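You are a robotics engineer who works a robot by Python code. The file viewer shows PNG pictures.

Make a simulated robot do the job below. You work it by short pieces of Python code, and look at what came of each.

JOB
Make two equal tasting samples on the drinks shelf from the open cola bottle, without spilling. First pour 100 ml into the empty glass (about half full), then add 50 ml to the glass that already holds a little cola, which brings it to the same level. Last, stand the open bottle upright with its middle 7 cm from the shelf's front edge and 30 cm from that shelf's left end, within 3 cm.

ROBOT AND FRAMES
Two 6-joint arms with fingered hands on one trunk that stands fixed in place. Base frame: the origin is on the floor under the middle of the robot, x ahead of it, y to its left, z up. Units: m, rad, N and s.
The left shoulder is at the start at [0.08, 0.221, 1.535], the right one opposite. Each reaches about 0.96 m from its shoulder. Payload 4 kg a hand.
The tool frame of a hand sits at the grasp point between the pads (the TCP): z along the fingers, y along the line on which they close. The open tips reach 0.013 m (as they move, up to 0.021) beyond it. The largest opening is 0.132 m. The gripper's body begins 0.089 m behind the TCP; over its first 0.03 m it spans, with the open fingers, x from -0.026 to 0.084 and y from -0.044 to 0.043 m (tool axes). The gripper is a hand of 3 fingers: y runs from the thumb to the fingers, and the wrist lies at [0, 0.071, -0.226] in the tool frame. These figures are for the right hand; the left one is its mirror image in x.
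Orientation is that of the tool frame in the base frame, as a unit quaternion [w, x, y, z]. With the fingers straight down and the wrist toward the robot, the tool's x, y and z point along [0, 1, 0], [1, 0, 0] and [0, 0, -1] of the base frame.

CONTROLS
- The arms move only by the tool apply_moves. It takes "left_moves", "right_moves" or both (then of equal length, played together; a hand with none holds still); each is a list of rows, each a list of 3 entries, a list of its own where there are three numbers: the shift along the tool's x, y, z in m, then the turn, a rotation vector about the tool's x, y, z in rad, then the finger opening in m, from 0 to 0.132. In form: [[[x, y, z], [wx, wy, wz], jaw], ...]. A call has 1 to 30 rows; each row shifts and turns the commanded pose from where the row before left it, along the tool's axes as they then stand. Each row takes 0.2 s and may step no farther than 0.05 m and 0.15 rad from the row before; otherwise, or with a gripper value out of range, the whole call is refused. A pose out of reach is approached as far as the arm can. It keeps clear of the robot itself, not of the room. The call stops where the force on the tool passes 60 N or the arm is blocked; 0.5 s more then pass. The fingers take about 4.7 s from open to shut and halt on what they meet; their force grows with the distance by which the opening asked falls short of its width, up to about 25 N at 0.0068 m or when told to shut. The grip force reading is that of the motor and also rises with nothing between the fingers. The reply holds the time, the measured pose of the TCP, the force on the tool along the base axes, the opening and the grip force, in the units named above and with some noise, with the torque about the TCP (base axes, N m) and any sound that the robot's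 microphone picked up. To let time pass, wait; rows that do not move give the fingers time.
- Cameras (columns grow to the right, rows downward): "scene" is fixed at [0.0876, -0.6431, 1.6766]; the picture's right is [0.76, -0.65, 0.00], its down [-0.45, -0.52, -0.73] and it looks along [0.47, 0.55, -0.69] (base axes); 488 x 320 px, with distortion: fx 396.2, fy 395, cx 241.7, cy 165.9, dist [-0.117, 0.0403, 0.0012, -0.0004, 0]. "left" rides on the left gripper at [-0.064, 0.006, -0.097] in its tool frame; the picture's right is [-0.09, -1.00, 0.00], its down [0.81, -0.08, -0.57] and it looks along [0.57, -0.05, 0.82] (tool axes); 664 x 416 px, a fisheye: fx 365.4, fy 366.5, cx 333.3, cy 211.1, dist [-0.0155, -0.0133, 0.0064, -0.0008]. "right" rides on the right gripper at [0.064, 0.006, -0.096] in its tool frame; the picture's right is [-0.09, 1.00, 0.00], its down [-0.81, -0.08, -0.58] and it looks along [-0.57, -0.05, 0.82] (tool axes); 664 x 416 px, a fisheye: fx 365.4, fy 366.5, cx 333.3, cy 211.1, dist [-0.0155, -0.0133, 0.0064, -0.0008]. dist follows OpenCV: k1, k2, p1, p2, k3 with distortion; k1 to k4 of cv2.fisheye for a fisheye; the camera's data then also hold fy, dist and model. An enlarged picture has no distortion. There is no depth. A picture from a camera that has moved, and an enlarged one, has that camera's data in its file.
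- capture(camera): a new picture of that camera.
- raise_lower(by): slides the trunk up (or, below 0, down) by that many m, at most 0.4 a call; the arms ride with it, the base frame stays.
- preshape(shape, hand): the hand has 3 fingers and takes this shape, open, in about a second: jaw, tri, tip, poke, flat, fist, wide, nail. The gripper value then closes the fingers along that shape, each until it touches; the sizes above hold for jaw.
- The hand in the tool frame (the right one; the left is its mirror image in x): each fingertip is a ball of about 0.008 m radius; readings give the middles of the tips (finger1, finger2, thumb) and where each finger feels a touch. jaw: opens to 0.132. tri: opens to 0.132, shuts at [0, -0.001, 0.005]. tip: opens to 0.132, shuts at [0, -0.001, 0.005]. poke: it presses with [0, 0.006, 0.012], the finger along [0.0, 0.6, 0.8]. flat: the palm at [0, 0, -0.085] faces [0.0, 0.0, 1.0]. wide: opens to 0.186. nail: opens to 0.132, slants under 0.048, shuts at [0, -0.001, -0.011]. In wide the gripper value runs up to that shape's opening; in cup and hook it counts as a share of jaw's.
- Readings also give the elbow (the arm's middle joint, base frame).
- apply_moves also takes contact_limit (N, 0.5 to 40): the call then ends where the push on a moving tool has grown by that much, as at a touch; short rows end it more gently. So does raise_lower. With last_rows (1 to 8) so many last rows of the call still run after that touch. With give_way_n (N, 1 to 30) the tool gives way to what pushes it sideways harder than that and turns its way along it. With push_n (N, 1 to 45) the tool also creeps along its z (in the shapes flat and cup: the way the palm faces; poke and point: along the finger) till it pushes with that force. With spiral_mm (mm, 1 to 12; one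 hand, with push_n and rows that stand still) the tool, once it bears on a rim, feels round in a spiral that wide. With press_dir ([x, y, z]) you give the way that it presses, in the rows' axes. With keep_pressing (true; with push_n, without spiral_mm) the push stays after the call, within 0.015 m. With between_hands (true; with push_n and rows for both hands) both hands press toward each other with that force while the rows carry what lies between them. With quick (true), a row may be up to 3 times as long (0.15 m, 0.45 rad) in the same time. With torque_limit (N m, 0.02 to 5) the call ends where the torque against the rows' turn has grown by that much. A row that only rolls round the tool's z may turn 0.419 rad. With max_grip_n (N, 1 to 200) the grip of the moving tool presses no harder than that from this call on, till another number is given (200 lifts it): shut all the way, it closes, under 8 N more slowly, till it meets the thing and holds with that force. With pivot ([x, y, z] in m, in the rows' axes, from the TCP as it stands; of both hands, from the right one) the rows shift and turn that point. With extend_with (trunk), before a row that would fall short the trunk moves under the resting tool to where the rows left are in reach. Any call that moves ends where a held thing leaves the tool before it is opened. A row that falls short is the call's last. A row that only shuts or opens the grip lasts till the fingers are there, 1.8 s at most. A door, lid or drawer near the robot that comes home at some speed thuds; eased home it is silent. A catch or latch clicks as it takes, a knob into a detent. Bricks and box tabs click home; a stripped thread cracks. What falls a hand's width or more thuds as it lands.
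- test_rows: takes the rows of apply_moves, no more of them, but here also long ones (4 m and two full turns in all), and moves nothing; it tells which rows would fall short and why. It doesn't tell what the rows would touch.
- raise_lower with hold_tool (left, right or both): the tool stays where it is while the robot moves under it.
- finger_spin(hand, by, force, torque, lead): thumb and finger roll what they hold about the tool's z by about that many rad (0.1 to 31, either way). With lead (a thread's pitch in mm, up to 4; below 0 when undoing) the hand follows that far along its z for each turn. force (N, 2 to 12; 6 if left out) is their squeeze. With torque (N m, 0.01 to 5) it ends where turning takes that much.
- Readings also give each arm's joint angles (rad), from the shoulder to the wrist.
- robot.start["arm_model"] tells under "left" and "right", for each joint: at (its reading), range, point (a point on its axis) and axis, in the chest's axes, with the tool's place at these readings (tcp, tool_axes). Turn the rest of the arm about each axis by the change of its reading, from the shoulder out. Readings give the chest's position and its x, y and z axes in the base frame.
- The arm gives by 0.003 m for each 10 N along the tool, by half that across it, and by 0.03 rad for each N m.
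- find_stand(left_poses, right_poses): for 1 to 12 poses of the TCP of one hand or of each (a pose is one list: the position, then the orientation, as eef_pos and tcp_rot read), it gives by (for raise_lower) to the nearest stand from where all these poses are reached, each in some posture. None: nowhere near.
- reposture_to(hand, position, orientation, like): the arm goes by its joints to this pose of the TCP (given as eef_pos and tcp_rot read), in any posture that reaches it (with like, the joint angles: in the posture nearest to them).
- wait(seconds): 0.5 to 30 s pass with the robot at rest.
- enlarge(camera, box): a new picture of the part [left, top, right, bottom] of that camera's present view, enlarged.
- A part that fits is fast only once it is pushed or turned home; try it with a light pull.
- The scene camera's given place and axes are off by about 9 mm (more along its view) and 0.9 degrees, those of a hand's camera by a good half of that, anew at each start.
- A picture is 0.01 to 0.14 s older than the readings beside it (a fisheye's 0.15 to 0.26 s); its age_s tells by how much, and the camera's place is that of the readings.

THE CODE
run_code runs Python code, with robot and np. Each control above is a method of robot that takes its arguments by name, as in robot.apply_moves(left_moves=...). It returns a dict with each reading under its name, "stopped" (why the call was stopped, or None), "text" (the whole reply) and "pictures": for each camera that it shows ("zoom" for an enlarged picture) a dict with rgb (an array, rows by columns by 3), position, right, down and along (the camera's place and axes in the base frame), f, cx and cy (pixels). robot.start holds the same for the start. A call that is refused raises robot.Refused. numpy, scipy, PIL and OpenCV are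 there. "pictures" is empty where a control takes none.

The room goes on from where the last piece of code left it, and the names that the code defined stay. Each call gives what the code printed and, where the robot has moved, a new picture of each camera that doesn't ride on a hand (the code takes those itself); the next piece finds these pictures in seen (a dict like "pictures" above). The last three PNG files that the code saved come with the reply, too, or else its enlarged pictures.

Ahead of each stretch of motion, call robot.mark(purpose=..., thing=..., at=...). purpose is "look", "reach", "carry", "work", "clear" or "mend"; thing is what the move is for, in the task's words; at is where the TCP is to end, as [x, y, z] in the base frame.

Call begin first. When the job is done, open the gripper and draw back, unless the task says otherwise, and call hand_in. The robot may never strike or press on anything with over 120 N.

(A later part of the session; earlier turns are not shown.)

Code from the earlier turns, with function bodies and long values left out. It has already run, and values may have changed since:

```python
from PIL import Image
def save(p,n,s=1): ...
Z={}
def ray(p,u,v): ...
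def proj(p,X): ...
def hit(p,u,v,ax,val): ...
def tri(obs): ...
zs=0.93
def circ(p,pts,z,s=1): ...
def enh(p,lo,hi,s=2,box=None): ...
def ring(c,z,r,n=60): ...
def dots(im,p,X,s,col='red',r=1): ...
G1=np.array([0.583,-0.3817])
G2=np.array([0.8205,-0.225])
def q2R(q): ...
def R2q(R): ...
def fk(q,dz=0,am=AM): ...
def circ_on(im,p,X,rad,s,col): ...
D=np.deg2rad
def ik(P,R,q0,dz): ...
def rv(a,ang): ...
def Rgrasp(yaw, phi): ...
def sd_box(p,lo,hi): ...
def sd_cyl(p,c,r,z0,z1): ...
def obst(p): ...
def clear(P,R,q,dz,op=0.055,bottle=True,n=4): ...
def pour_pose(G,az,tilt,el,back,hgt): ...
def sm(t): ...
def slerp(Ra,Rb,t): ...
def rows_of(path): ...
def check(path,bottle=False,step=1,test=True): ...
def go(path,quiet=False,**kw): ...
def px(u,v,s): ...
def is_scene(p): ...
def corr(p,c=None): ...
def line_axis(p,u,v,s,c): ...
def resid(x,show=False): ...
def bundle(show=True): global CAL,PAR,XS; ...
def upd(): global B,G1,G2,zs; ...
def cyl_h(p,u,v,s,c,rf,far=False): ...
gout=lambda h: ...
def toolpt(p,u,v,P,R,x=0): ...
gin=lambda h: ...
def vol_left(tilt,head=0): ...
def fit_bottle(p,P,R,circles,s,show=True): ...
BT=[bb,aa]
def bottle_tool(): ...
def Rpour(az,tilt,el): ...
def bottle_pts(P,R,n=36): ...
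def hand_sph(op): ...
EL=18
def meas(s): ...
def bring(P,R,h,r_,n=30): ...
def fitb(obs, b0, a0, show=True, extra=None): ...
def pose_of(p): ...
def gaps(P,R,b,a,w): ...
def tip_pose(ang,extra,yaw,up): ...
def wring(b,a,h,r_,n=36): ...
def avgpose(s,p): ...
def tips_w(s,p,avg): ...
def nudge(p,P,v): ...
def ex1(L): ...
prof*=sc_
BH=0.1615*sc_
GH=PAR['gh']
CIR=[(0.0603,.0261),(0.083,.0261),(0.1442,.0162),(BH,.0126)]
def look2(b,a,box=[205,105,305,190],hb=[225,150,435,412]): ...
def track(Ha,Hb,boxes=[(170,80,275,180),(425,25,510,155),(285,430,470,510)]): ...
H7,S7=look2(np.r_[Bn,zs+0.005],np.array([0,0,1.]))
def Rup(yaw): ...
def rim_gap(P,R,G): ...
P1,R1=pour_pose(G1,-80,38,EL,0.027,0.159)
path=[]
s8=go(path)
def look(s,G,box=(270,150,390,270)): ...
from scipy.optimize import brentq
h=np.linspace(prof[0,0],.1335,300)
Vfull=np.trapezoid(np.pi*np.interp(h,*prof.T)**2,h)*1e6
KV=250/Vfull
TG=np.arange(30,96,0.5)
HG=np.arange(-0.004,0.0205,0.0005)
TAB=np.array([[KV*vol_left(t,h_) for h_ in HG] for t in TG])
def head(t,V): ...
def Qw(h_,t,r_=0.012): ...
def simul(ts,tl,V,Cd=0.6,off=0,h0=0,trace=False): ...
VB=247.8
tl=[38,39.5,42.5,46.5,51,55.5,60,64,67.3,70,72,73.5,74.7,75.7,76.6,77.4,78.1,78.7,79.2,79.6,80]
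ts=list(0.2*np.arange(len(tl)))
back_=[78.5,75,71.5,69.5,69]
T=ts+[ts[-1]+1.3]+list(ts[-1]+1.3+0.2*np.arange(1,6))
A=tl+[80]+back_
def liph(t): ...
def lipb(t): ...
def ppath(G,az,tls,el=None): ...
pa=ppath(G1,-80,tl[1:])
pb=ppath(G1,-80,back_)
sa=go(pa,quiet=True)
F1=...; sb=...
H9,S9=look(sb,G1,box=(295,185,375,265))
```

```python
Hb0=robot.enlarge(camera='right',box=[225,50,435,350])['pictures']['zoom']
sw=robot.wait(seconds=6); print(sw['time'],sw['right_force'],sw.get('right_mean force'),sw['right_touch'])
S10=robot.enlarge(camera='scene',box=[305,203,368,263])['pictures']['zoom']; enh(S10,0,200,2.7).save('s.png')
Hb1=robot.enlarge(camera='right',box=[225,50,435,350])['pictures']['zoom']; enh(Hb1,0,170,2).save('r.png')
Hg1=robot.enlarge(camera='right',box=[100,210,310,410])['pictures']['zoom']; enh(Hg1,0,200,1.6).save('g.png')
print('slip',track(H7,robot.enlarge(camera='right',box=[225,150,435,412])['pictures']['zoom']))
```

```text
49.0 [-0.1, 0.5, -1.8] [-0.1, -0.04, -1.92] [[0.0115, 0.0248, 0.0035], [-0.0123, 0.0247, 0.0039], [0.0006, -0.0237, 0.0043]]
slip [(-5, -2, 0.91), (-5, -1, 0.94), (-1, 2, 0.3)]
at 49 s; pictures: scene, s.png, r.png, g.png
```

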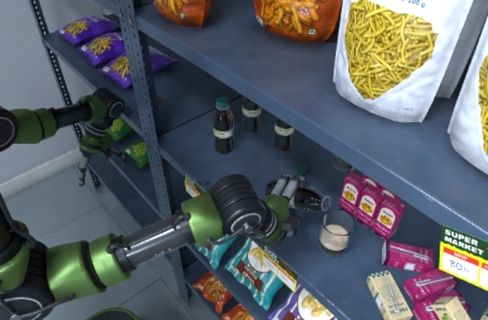

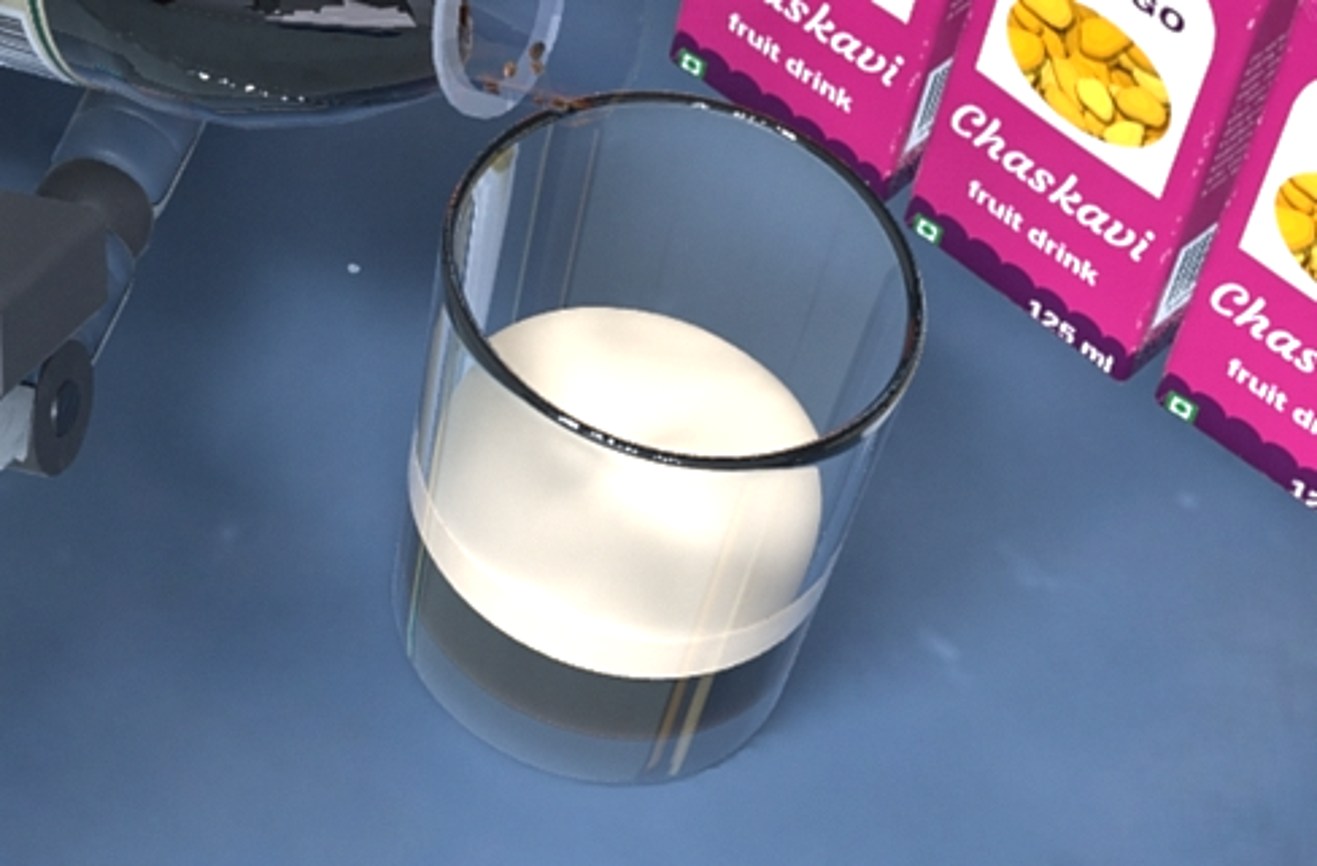

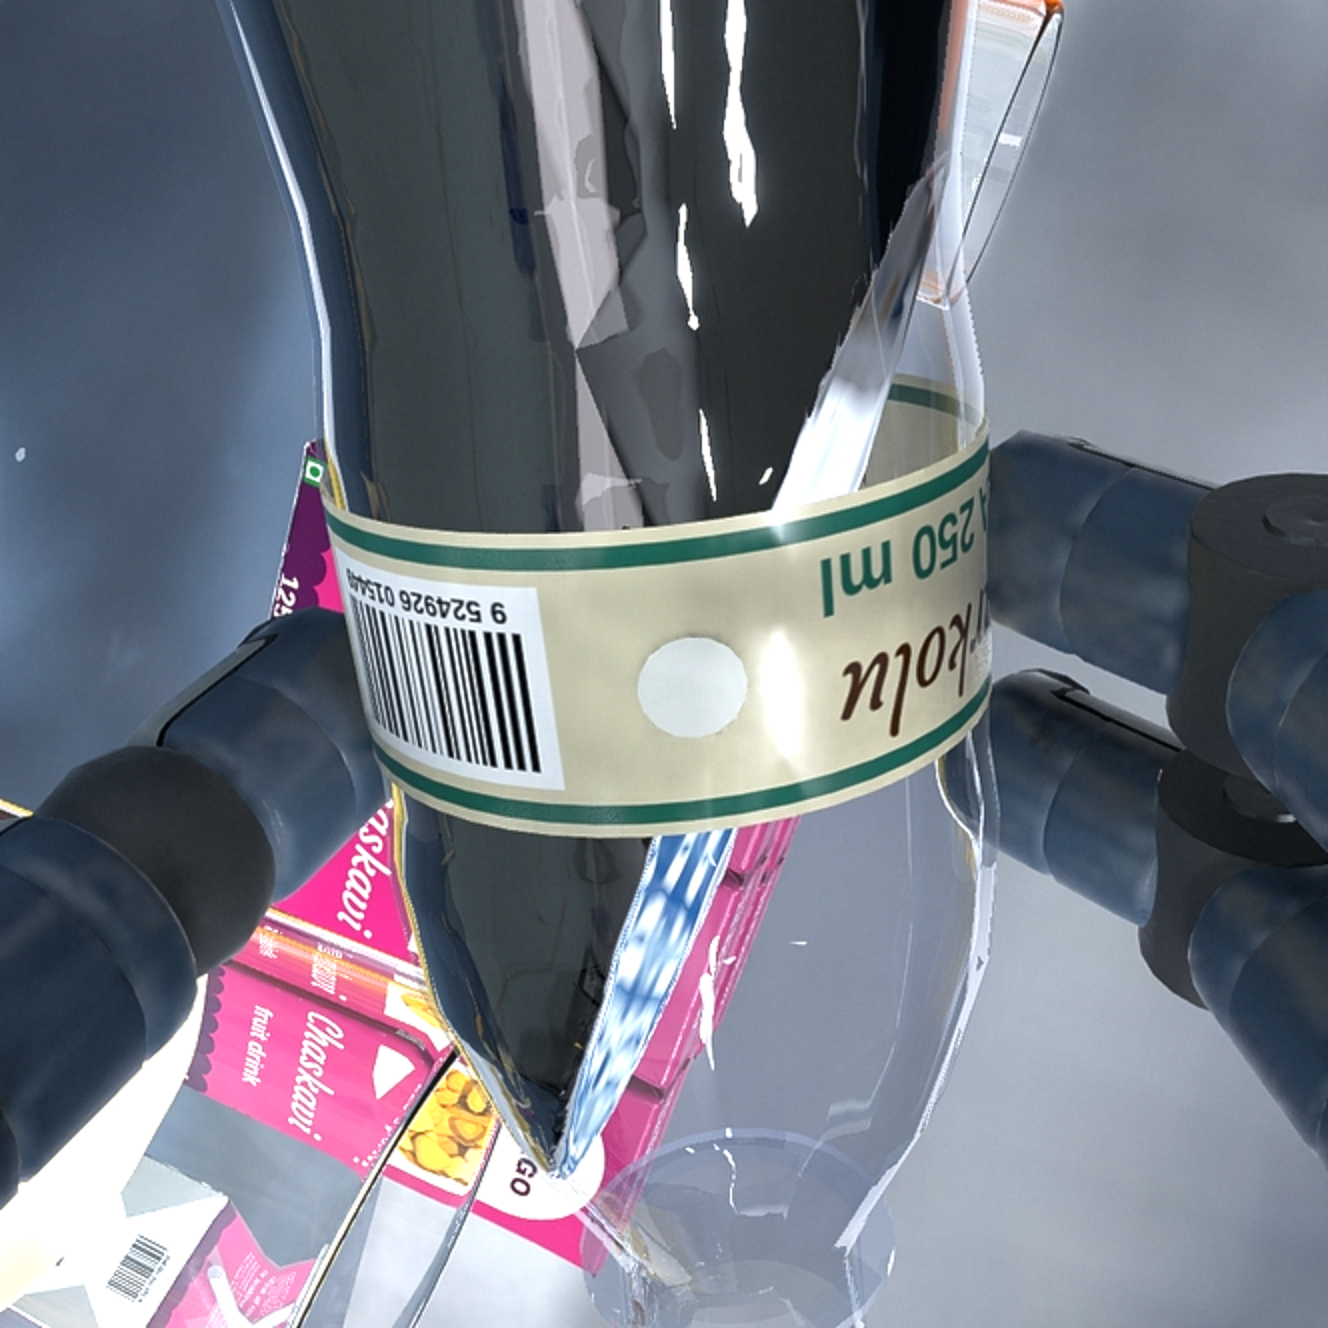

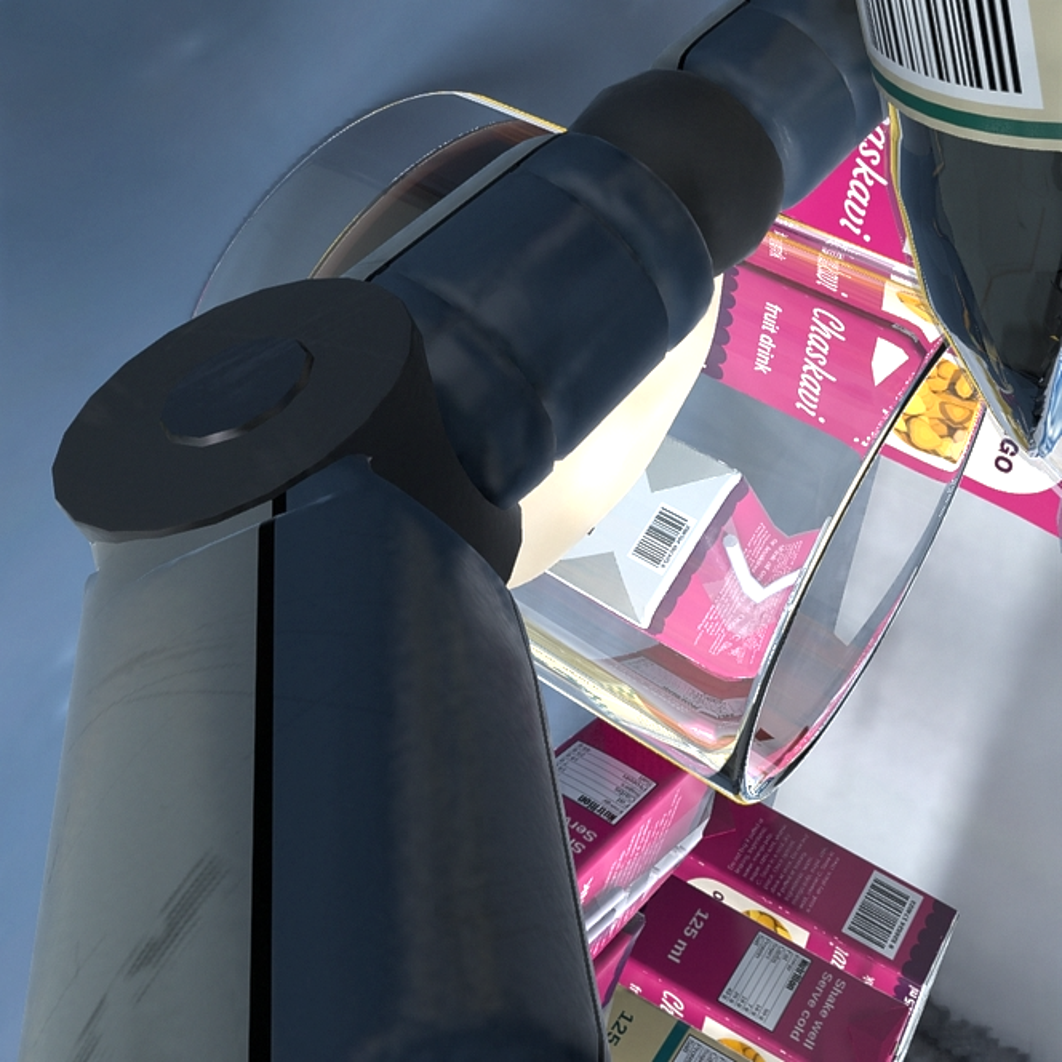

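```python
def gl(p,pts,s,G,far=False): return np.round([cyl_h(corr(p),u,v,s,G,gin,far) for u,v in pts],4)
print('G2 ref bottom',gl(Z['c2'],[(450,413),(550,432)],2,G2),'level',gl(Z['c2'],[(450,307),(550,336)],2,G2),gl(Z['b4'],[(630,330),(650,570)],2,G2),gl(nudge(Z['b8'],PAR,'G'),[(640,344),(700,599)],2,G2))
print('F1 bottom,dark top,brown top',gl(F1,[(640,748),(660,702),(665,686)],2.7,G1),'foam top',gl(F1,[(635,422)],2.7,G1,True))
print('S9',gl(S9,[(640,748),(660,702)],2.7,G1),gl(S9,[(635,422)],2.7,G1,True))
print('S10',gl(S10,[(630,740),(650,678),(660,643)],2.7,G1),gl(S10,[(610,307)],2.7,G1,True))
def surf_pt(p,u,v,s,far=False):
    P,R=pose_of(p); o,d=ray(corr(p),*px(u,v,s)); o=R.T@(o-P); d=R.T@d; b,a=BT
    t=np.linspace(0.03,0.25,4400); X=o+t[:,None]*d; h=(X-b)@a; f=np.linalg.norm(np.cross(X-b,a),axis=1)-np.interp(h,*prof.T)
    i=np.where((f<0)&(h<BH))[0]; return X[i[-1] if far else i[0]]
def vol_plane(n,c):
    b,a=BT; h=np.linspace(prof[0,0],BH,600); r=np.interp(h,*prof.T); ct=n@a; st_=np.sqrt(1-ct*ct)
    s=np.clip((n@b+h*ct-c)/st_/r,-1,1); return KV*np.trapezoid(r*r*(np.arccos(s)-s*np.sqrt(1-s*s)),h)*1e6
def bvol(p,near,far,s=2):
    X=np.array([surf_pt(p,u,v,s) for u,v in near]+[surf_pt(p,u,v,s,True) for u,v in far]); n=pose_of(p)[1][2]
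    print('vol by point',[round(vol_plane(n,x@n),1) for x in X],'h',((X-BT[0])@BT[1]).round(3))
    m=X.mean(0); n2=np.linalg.svd(X-m)[2][2]; n2*=np.sign(n2@n)
    print('tilt read %.2f by waterline %.2f, vol %.1f'%(np.rad2deg(np.arccos(n@BT[1])),np.rad2deg(np.arccos(n2@BT[1])),vol_plane(n2,m@n2)),((X-m)@n2*1000).round(2))
p=Hb1; Pp,Rp=pose_of(p)
b_,a_=fitb([(p,2,*CIR[0],[(380,519),(470,532),(590,533),(720,520),(860,492),(960,453)],1),(p,2,*CIR[1],[(410,793),(490,823),(600,838),(730,828),(860,797),(960,741)],1),
  (p,2,0.1436,.0162,[(630,1165),(730,1129),(810,1138),(875,1183),(895,1240)],1)],Pp+Rp@BT[0],Rp@BT[1])
BT7=list(BT); BT[:]=[Rp.T@(b_-Pp),Rp.T@a_]; print(BT7,BT)
bvol(Hb1,[(868,290),(820,390),(778,500),(650,845),(615,940),(585,1040)],[(900,350),(865,480),(728,835),(685,965),(630,1085)])
BT9=list(BT); BT[:]=BT7
```

```text
G2 ref bottom [0.0107 0.0108] level [0.0312 0.031 ] [0.0119 0.032 ] [0.0119 0.0323]
F1 bottom,dark top,brown top [0.0092 0.0264 0.0322] foam top [0.0408]
S9 [0.0092 0.0264] [0.0408]
S10 [0.0092 0.0266 0.0362] [0.0406]
base [ 0.5448 -0.222   1.016 ] axis [ 0.1506 -0.9182  0.3663] tilt 68.51 res mm [ 0.   0.  -0.  -0.  -0.  -0.1 -0.2  0.1 -0.   0.1  0.1  0.  -0.  -0.
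 -0.   0.1 -0.1]
[array([ 0.0802, -0.0005,  0.0198]), array([-0.9849,  0.0045, -0.173 ])] [array([ 0.079 , -0.0014,  0.0223]), array([-0.9815,  0.0091, -0.1912])]
vol by point [np.float64(186.9), np.float64(185.5), np.float64(186.6), np.float64(185.3), np.float64(184.3), np.float64(184.5), np.float64(185.4), np.float64(187.0), np.float64(180.4), np.float64(184.6), np.float64(183.8)] h [0.048 0.054 0.06  0.084 0.092 0.101 0.057 0.07  0.11  0.124 0.133]
tilt read 68.51 by waterline 68.01, vol 184.7 [ 0.09 -0.19  0.11  0.01 -0.14  0.01 -0.1   0.4  -0.74  0.33  0.22]
at 49 s; pictures: none, as the robot has not moved
```

```python
sw=robot.wait(seconds=20); print(sw['time'],sw.get('right_mean force'),sw.get('left_mean force'))
S11=robot.enlarge(camera='scene',box=[305,203,368,263])['pictures']['zoom']; enh(S11,0,255,2.7).save('s.png')
Hg2=robot.enlarge(camera='right',box=[100,210,310,410])['pictures']['zoom']; enh(Hg2,0,255,1.6).save('g.png')
print('slip',track(H7,robot.enlarge(camera='right',box=[225,150,435,412])['pictures']['zoom']))
a=np.hstack([F1['rgb'][140:300,170:320],S9['rgb'][140:300,170:320]]); Image.fromarray(a).resize((1200,640),Image.BICUBIC).save('f.png')
```

```text
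69.0 [-0.04, 0.02, -2.06] [0.0, 0.06, 0.07]
slip [(-5, -2, 0.91), (-5, -1, 0.94), (-1, 2, 0.32)]
at 69 s; pictures: scene, s.png, g.png, f.png
```

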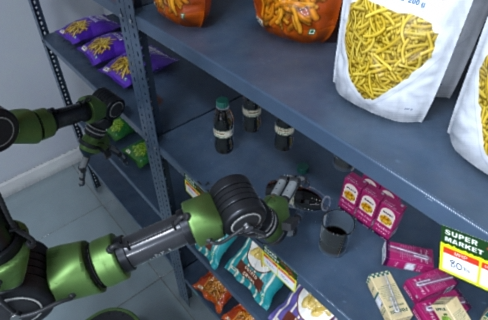

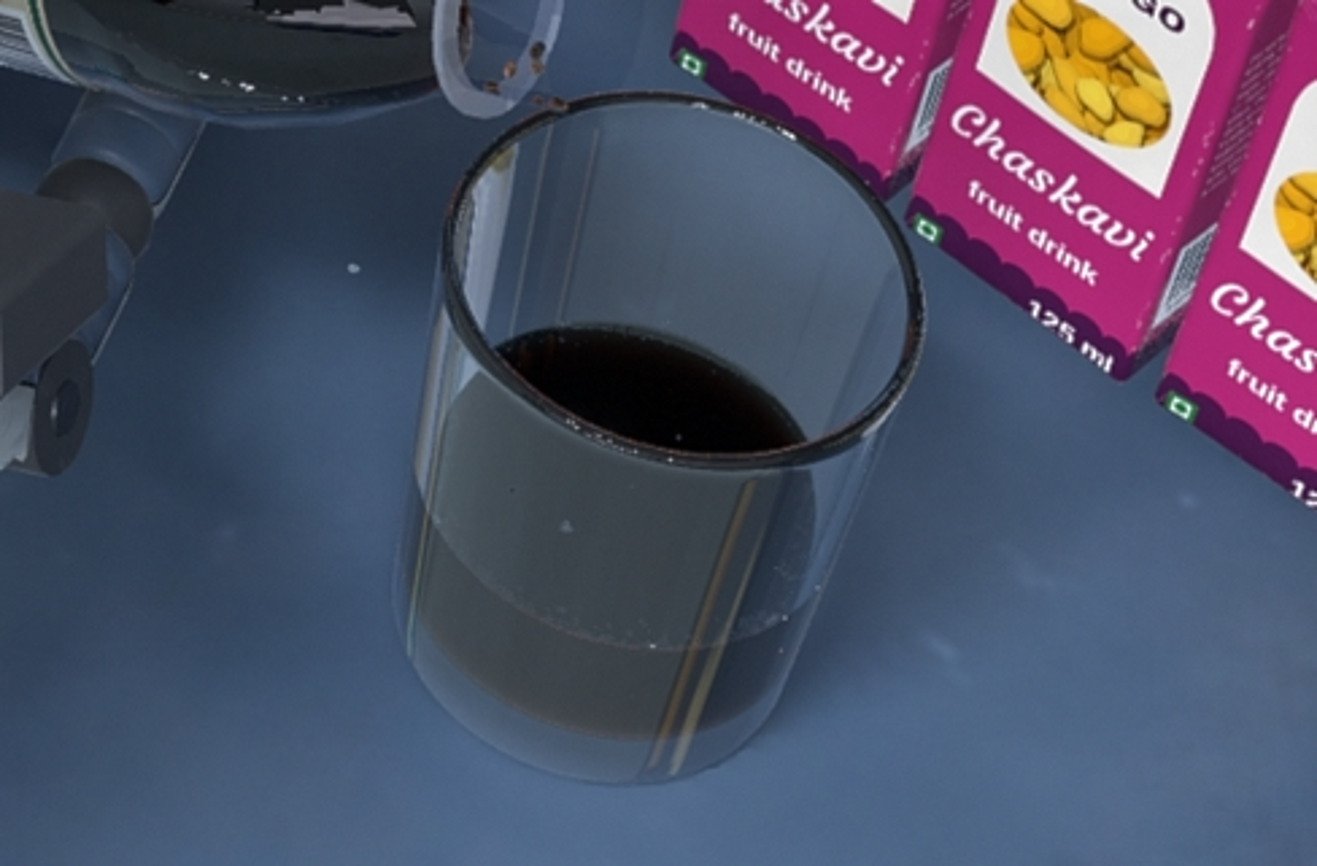

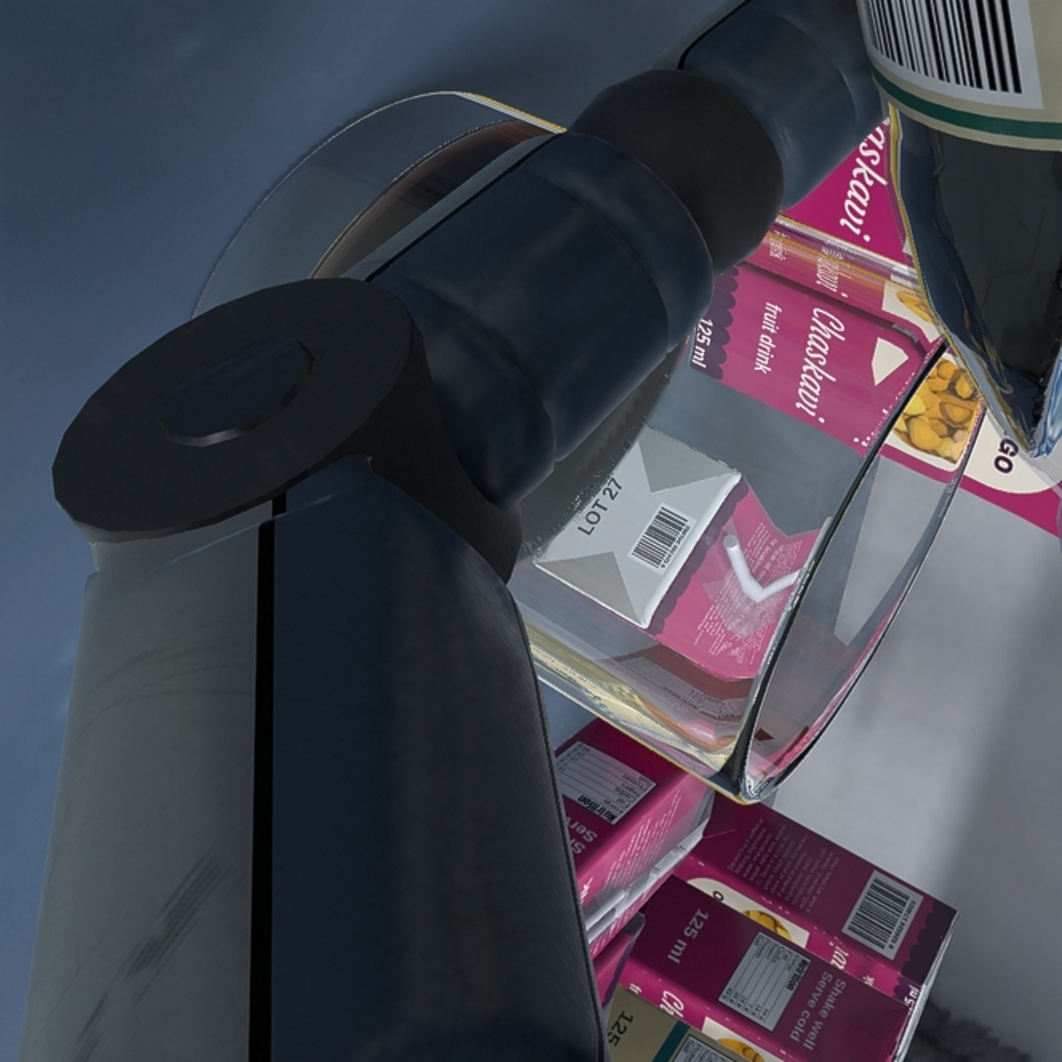

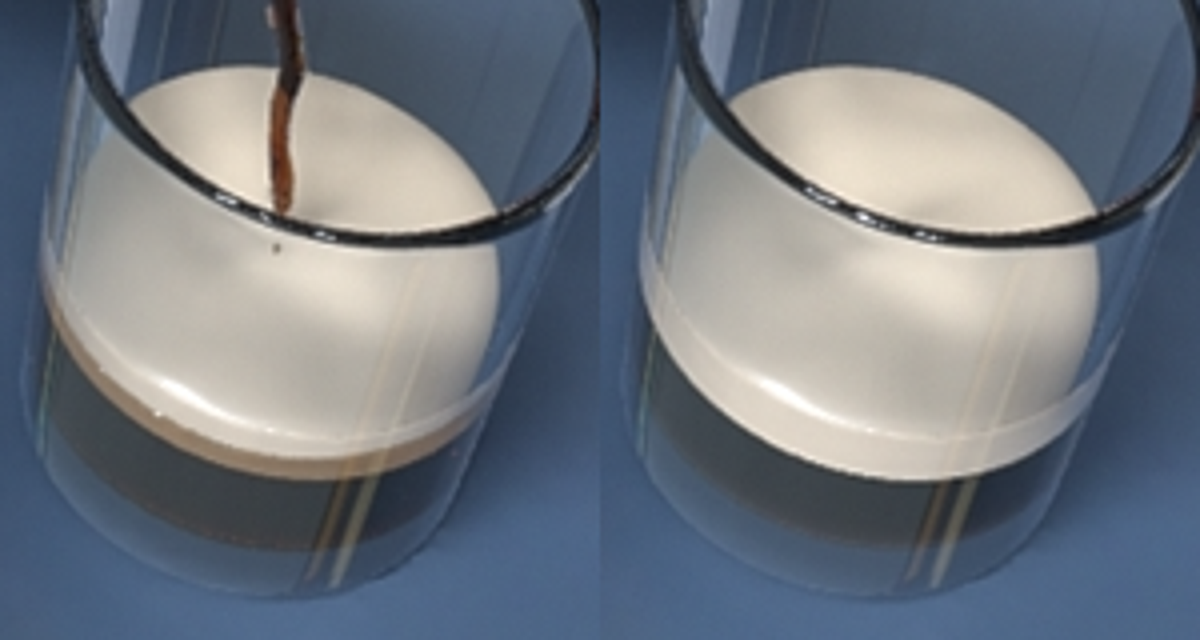

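```python
def gvol(depth):
    f=lambda d:np.trapezoid(np.pi*gin(0.0119+np.linspace(0,d,50))**2,np.linspace(0,d,50))*1e6
    return round(f(depth)/f(0.0203)*50,1),round(f(depth),1)
lv=gl(S11,[(540,722),(630,740),(560,630),(660,650)],2.7,G1); print(lv,gl(S11,[(600,324)],2.7,G1,True),gvol(lv[3]-lv[1]),gvol(0.0203),[(d,gvol(d)) for d in(.038,.039,.04,.041)])
V1=62.5
def prog(a0,up,hold,dn):
    t=list(0.2*np.arange(len(up)+1)); return t+[t[-1]+hold+1e-6]+list(t[-1]+hold+0.2*np.arange(1,len(dn)+1)),[a0]+list(up)+[up[-1]]+list(dn)
T,A=prog(38,tl[1:],1.1,back_)
MOD=[]
for off,h0 in [(0,0),(-0.7,0),(-0.7,0.001),(-0.7,0.002),(-0.7,0.0028),(-1.5,0.0015)]:
    try:
        Cd=brentq(lambda c:simul(T,A,VB,c,off,h0)-V1,0.2,30); tr=simul(T,A,VB,Cd,off,h0,True); MOD.append((Cd,off,h0)); print(MOD[-1],'at F1',np.interp(4.3,tr[:,0],tr[:,4]),np.interp(4.3,tr[:,0],tr[:,3]))
    except Exception as ex: print(off,h0,ex)
for top in (83.4,83.7,84):
    up=[70.5,73.5,77,79.7]+list(top-np.array([2.7,1.9,1.3,0.8,0.4,0])); dn=list(top-np.array([1.5,5,8.5,10.5,11]))
    print(top,[round(simul(*prog(69,up,1.1,dn),VB-V1,*m),1) for m in MOD])
```

```text
[0.0093 0.0092 0.0342 0.0343] [0.0366] (np.float64(62.3), np.float64(62.5)) (np.float64(50.0), np.float64(50.1)) [(0.038, (np.float64(96.5), np.float64(96.8))), (0.039, (np.float64(99.3), np.float64(99.5))), (0.04, (np.float64(102.0), np.float64(102.3))), (0.041, (np.float64(104.7), np.float64(105.0)))]
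(0.6832802664563784, 0, 0) at F1 52.119287296854 14.900133271876994
(0.9401379604959018, -0.7, 0) at F1 53.30708100582987 14.014801066593563
(1.445787711492546, -0.7, 0.001) at F1 54.5043073700831 13.201192148048206
(2.620487461428193, -0.7, 0.002) at F1 56.07591130667444 11.842699679433897
(5.475562666299125, -0.7, 0.0028) at F1 57.79569832135087 9.904636868907877
(4.5204812606179825, -1.5, 0.0015) at F1 57.581270836071184 10.001461412729439
83.4 [np.float64(33.4), np.float64(32.6), np.float64(32.5), np.float64(32.7), np.float64(33.1), np.float64(32.5)]
83.7 [np.float64(35.8), np.float64(35.1), np.float64(35.3), np.float64(35.6), np.float64(36.1), np.float64(35.5)]
84 [np.float64(38.2), np.float64(37.7), np.float64(38.0), np.float64(38.6), np.float64(39.2), np.float64(38.6)]
at 69 s; pictures: none, as the robot has not moved
```

```python
top=83.9
up2=[70.5,73.5,77,79.7]+list(top-np.array([2.7,1.9,1.3,0.8,0.4,0])); dn2=list(top-np.array([1.5,5,8.5,10.5,11]))
pa=ppath(G1,-80,up2); pb=ppath(G1,-80,dn2)
robot.mark(purpose='work',thing='pour 100 ml of cola into the empty glass',at=pa[-1][0].tolist())
sa2=go(pa,quiet=True)
if sa2['stopped'] is None:
    F2=robot.enlarge(camera='scene',box=[295,185,375,265])['pictures']['zoom']
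    sb2=go(pb)
print(sa2['time'],sa2['stopped'],np.rad2deg(np.arccos((q2R(sa2['right_tcp_rot'])@BT[1])[2])))
enh(F2,0,220,2.7).save('f.png')
sw=robot.wait(seconds=3); print(sw['time'])
S12=robot.enlarge(camera='scene',box=[305,203,368,263])['pictures']['zoom']; enh(S12,0,220,2.7).save('s.png')
Hb2=robot.enlarge(camera='right',box=[225,50,435,350])['pictures']['zoom']; enh(Hb2,0,170,2).save('r.png')
print('slip',track(H7,robot.enlarge(camera='right',box=[225,150,435,412])['pictures']['zoom']))
```

```text
t 73.4 stopped None pos [0.5513, -0.2966, 1.0521] err mm [-0.7  0.3  0.8] rot err deg [-0.02 -0.05  0.12] F [0.1, 0.0, -1.9] T [-0.06, -0.05, 0.01] open 0.0448 grip 18.0
71.2 None 83.67855163071515
77.0
slip [(-4, 0, 0.93), (-5, -1, 0.93), (0, 2, 0.24)]
at 77 s; pictures: scene, f.png, s.png, r.png
```

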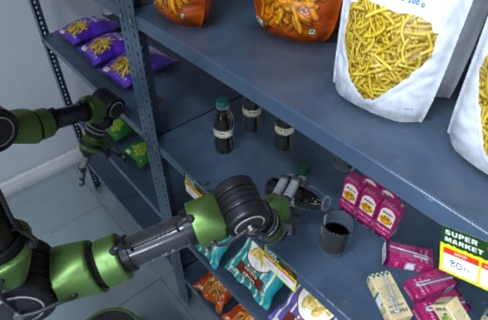

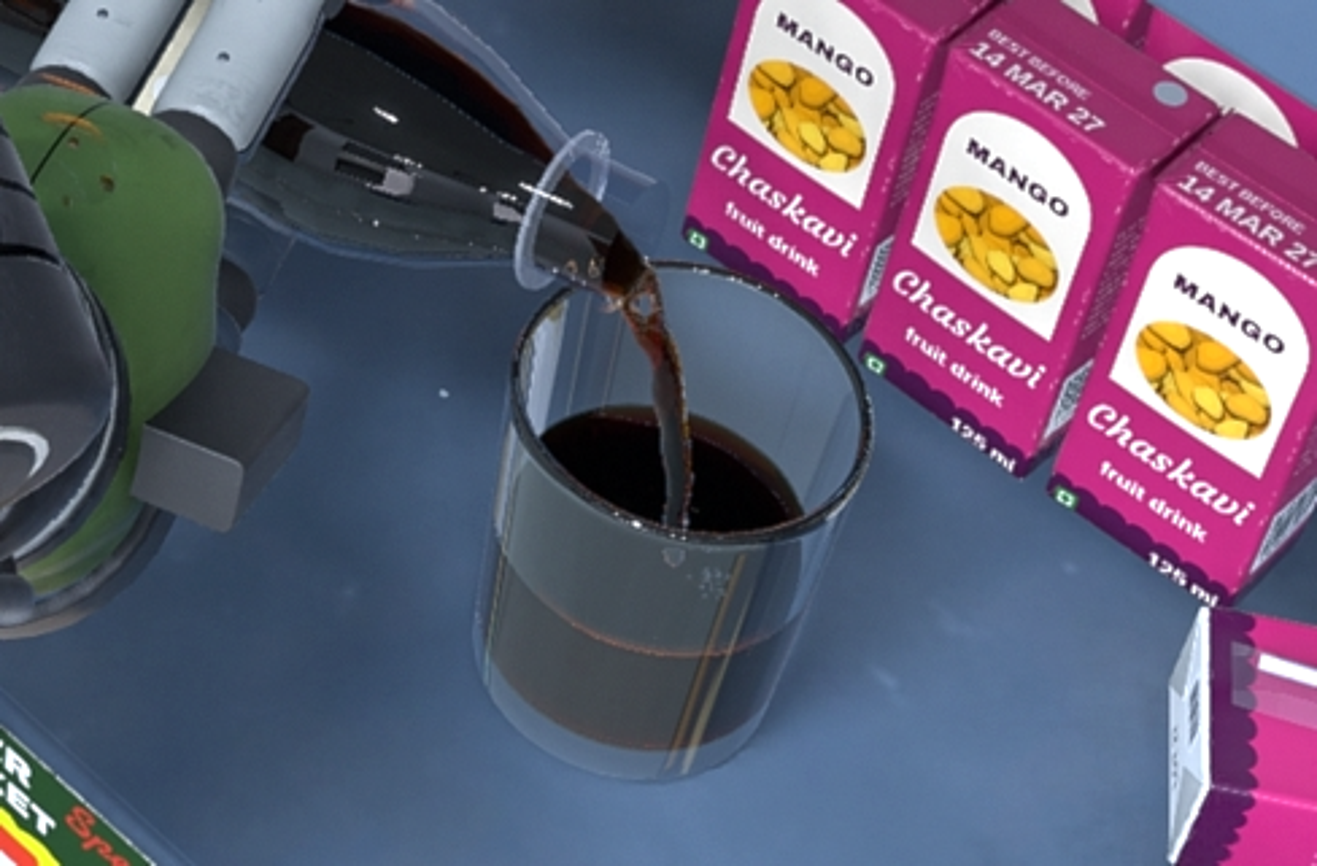

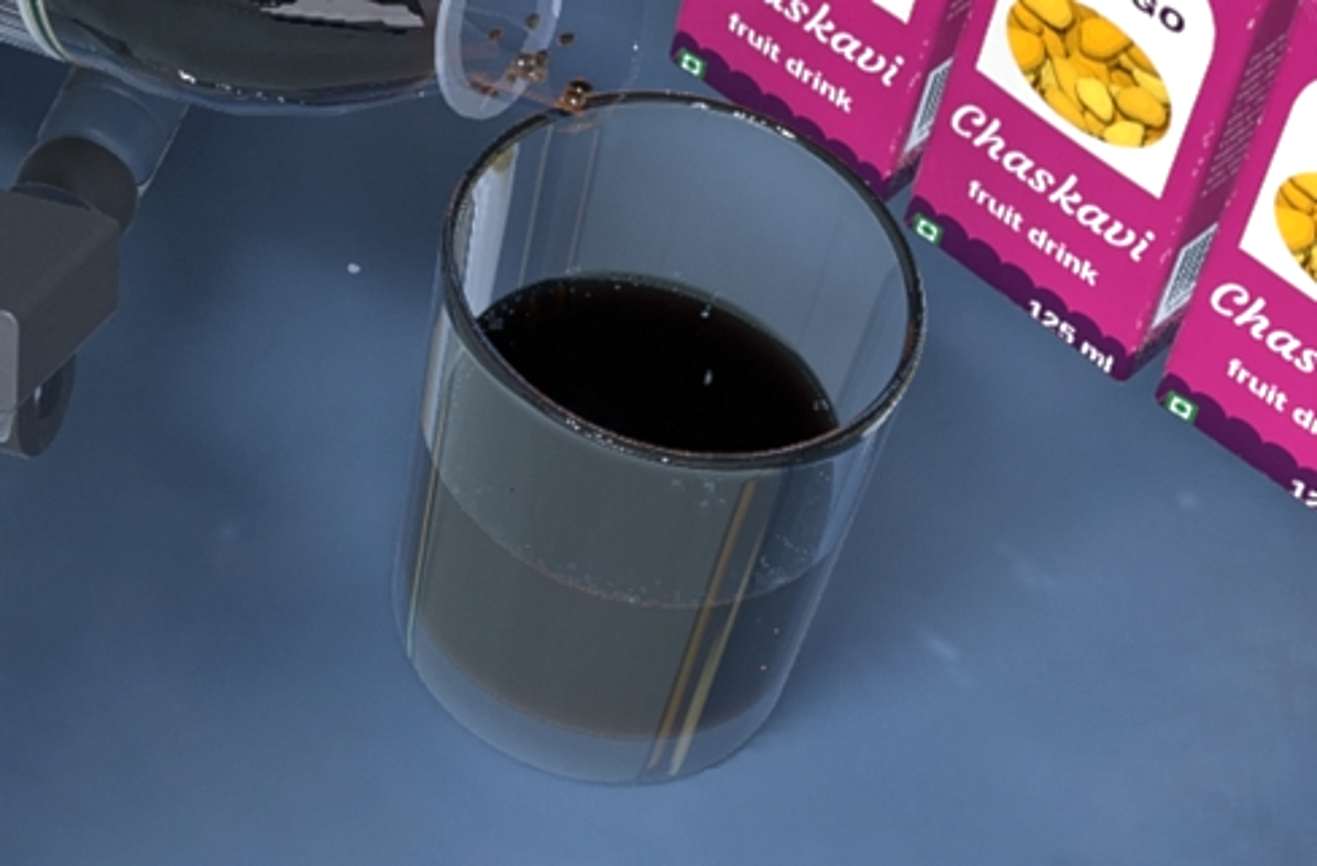

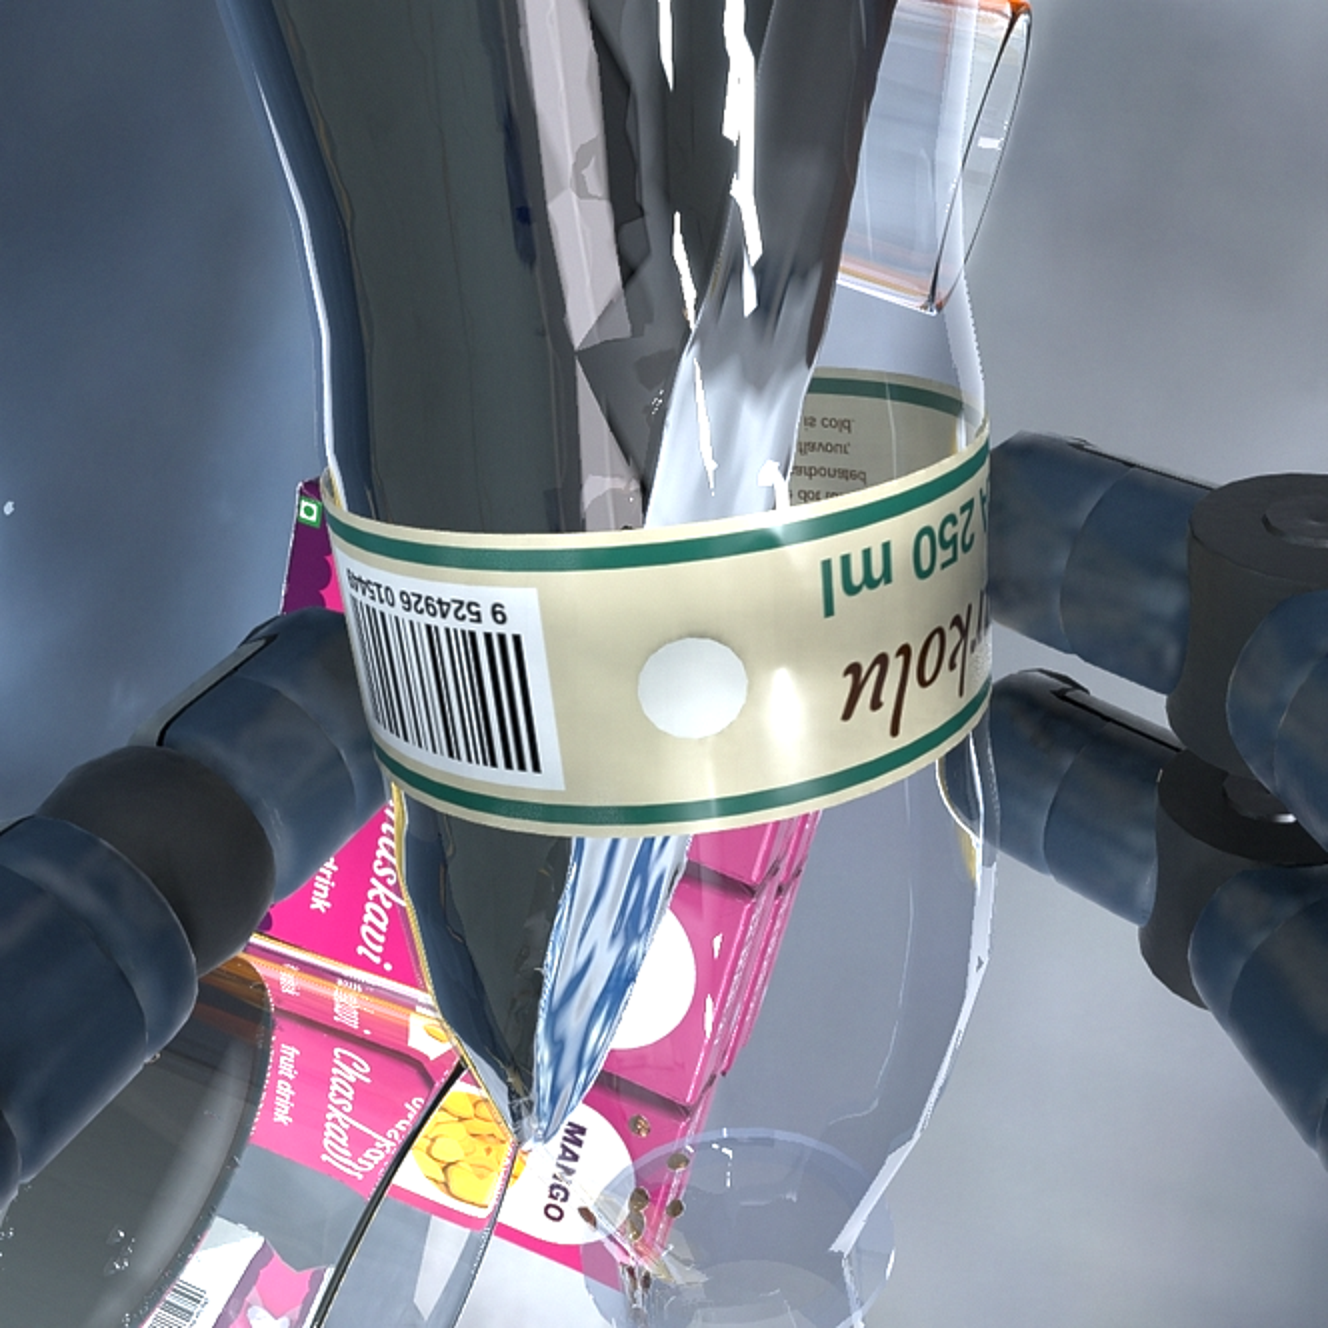

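```python
lv=gl(S12,[(630,740),(570,584),(670,607)],2.7,G1); far=gl(S12,[(610,272)],2.7,G1,True); print(lv,far,gvol(lv[2]-lv[0]),gvol(far[0]-0.0366+0.0251))
l2=gl(F2,[(640,748),(680,655)],2.7,G1); print('F2',gvol(l2[1]-l2[0]))
BT[:]=BT9
bvol(Hb2,[(720,260),(680,370),(648,510),(572,845),(552,940),(533,1040)],[(880,60),(845,220),(815,360),(790,470),(688,845),(640,980),(590,1085)])
BT[:]=BT7
Hg3=robot.enlarge(camera='right',box=[100,210,310,410])['pictures']['zoom']; enh(Hg3,0,200,1.8).save('g.png')
```

```text
[0.0092 0.0462 0.0458] [0.0485] (np.float64(92.8), np.float64(93.0)) (np.float64(93.8), np.float64(94.1))
F2 (np.float64(86.3), np.float64(86.6))
vol by point [np.float64(158.7), np.float64(155.0), np.float64(157.5), np.float64(157.1), np.float64(156.9), np.float64(155.8), np.float64(153.2), np.float64(154.4), np.float64(153.1), np.float64(153.0), np.float64(150.7), np.float64(150.3), np.float64(147.7)] h [0.044 0.051 0.059 0.084 0.092 0.103 0.034 0.046 0.059 0.07  0.111 0.124
 0.131]
tilt read 72.25 by waterline 71.70, vol 154.3 [ 0.15 -0.48  0.02  0.16  0.2   0.13 -0.24  0.12  0.06  0.18  0.14  0.07
 -0.5 ]
at 77 s; pictures: g.png
```

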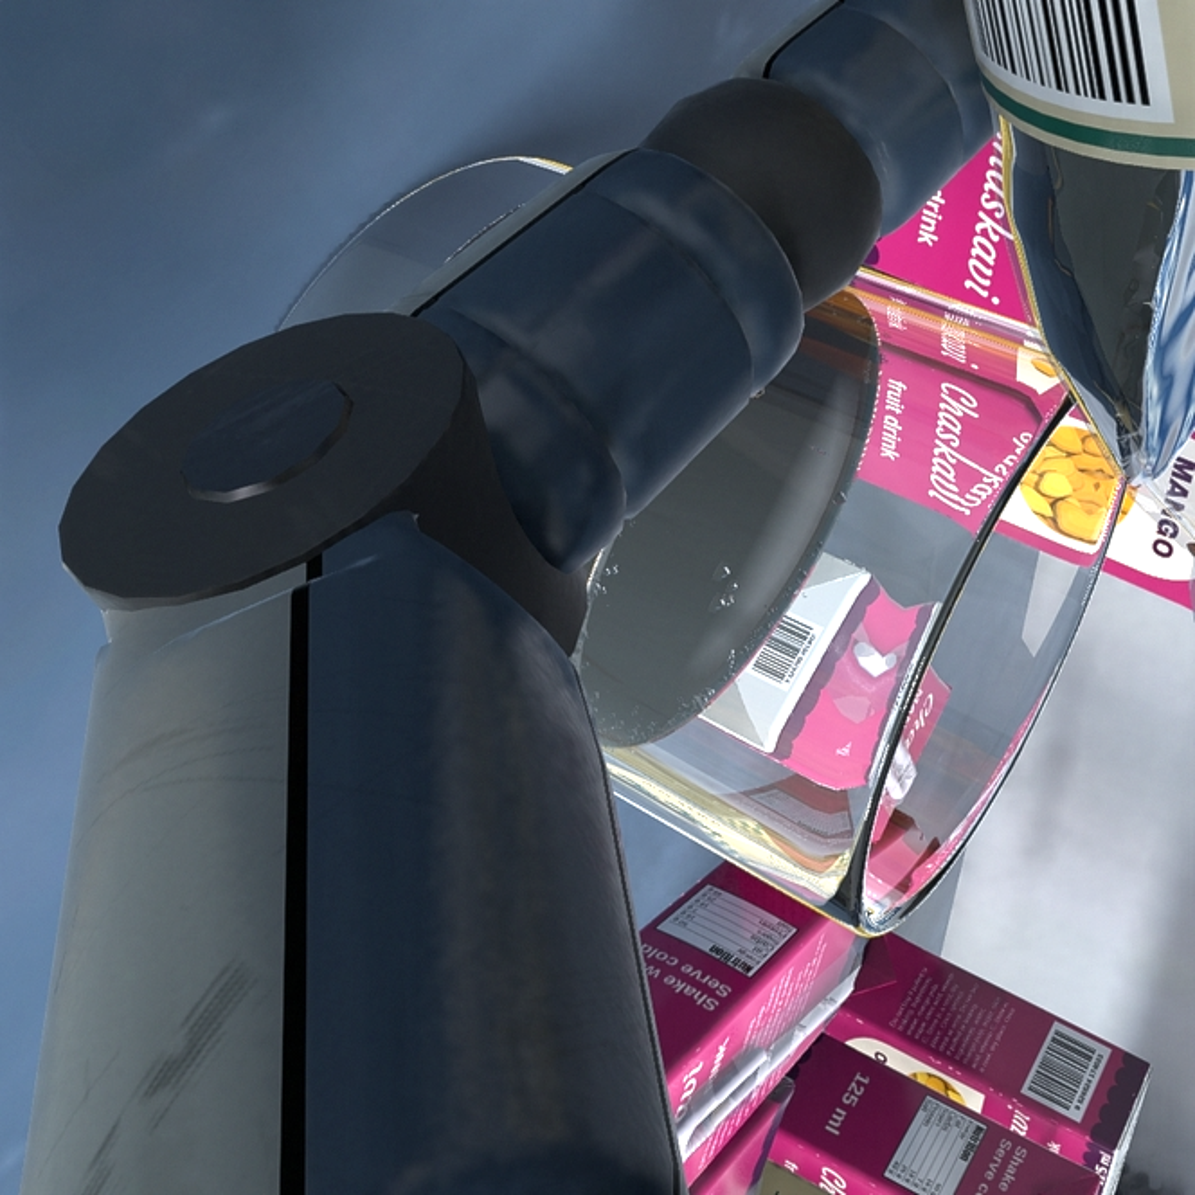

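```python
V2=93.2
T,A=prog(69,up2,1.1,dn2); MOD2=[]
for off,h0 in [(0,0),(-1,0),(-1,0.001),(-1,0.002),(-1,0.003),(-1,0.0036)]:
    try:
        Cd=brentq(lambda c:simul(T,A,VB-V1,c,off,h0)-(V2-V1),0.1,30); tr=simul(T,A,VB-V1,Cd,off,h0,True); MOD2.append((Cd,off,h0)); print(np.round(MOD2[-1],4),'at F2',V1+np.interp(2.3,tr[:,0],tr[:,4]),np.interp(2.3,tr[:,0],tr[:,3]))
    except Exception as ex: print(off,h0,ex)
for top,n in [(83.9,3),(84.2,3),(84.5,2),(84.5,3),(84.8,2)]:
    up=[73.7,75.7,78.3,80.7]+list(top-np.array([1.9,0.8,0.2]))+[top]*n; dn=list(top-np.array([1.2,4,7,9.5,11]))
    print(top,n,[round(simul(*prog(72.9,up,0,dn),VB-V2,*m),1) for m in MOD2])
```

```text
[0.4712 0.     0.    ] at F2 82.73024457656265 13.68534282802366
[ 0.7453 -1.      0.    ] at F2 83.40042043716423 13.916718070560583
[ 1.099 -1.     0.001] at F2 84.03863846015963 13.98533112949282
[ 1.7981 -1.      0.002 ] at F2 84.99545628973007 13.791315076129418
[ 3.5595 -1.      0.003 ] at F2 86.52950217225808 12.839342155264891
[ 6.5395 -1.      0.0036] at F2 87.97240742839648 11.301181545337622
83.9 3 [np.float64(7.6), np.float64(6.2), np.float64(5.1), np.float64(4.0), np.float64(2.6), np.float64(1.7)]
84.2 3 [np.float64(8.7), np.float64(7.5), np.float64(6.5), np.float64(5.4), np.float64(4.2), np.float64(3.3)]
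84.5 2 [np.float64(8.4), np.float64(7.4), np.float64(6.6), np.float64(5.8), np.float64(4.9), np.float64(4.3)]
84.5 3 [np.float64(9.9), np.float64(8.8), np.float64(8.0), np.float64(7.0), np.float64(6.0), np.float64(5.4)]
84.8 2 [np.float64(9.5), np.float64(8.7), np.float64(8.0), np.float64(7.4), np.float64(6.7), np.float64(6.4)]
at 77 s; pictures: none, as the robot has not moved
```

```python
top=84.6
up3=[73.7,75.7,78.3,80.7]+list(top-np.array([1.9,0.8,0.2]))+[top]*2; dn3=list(top-np.array([1.2,4,7,9.5,11]))
pa=ppath(G1,-80,up3+dn3)
robot.mark(purpose='work',thing='top the first glass up to 100 ml',at=pa[-1][0].tolist())
sb3=go(pa); sw=robot.wait(seconds=2.5)
S13=robot.enlarge(camera='scene',box=[305,203,368,263])['pictures']['zoom']; enh(S13,0,200,2.7).save('s.png')
Hb3=robot.enlarge(camera='right',box=[225,50,435,350])['pictures']['zoom']; enh(Hb3,0,170,2).save('r.png')
Hg4=robot.enlarge(camera='right',box=[100,210,310,410])['pictures']['zoom']; enh(Hg4,0,200,1.8).save('g.png')
print('slip',track(H7,robot.enlarge(camera='right',box=[225,150,435,412])['pictures']['zoom']))
```

```text
t 80.3 stopped None pos [0.5516, -0.2959, 1.0542] err mm [-0.4  0.9  2.5] rot err deg [-0.04  0.15  0.08] F [0.4, 0.3, -1.7] T [-0.03, 0.0, 0.01] open 0.0448 grip 18.8
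slip [(-4, 0, 0.93), (-5, -1, 0.91), (0, 2, 0.23)]
at 83 s; pictures: scene, s.png, r.png, g.png
```

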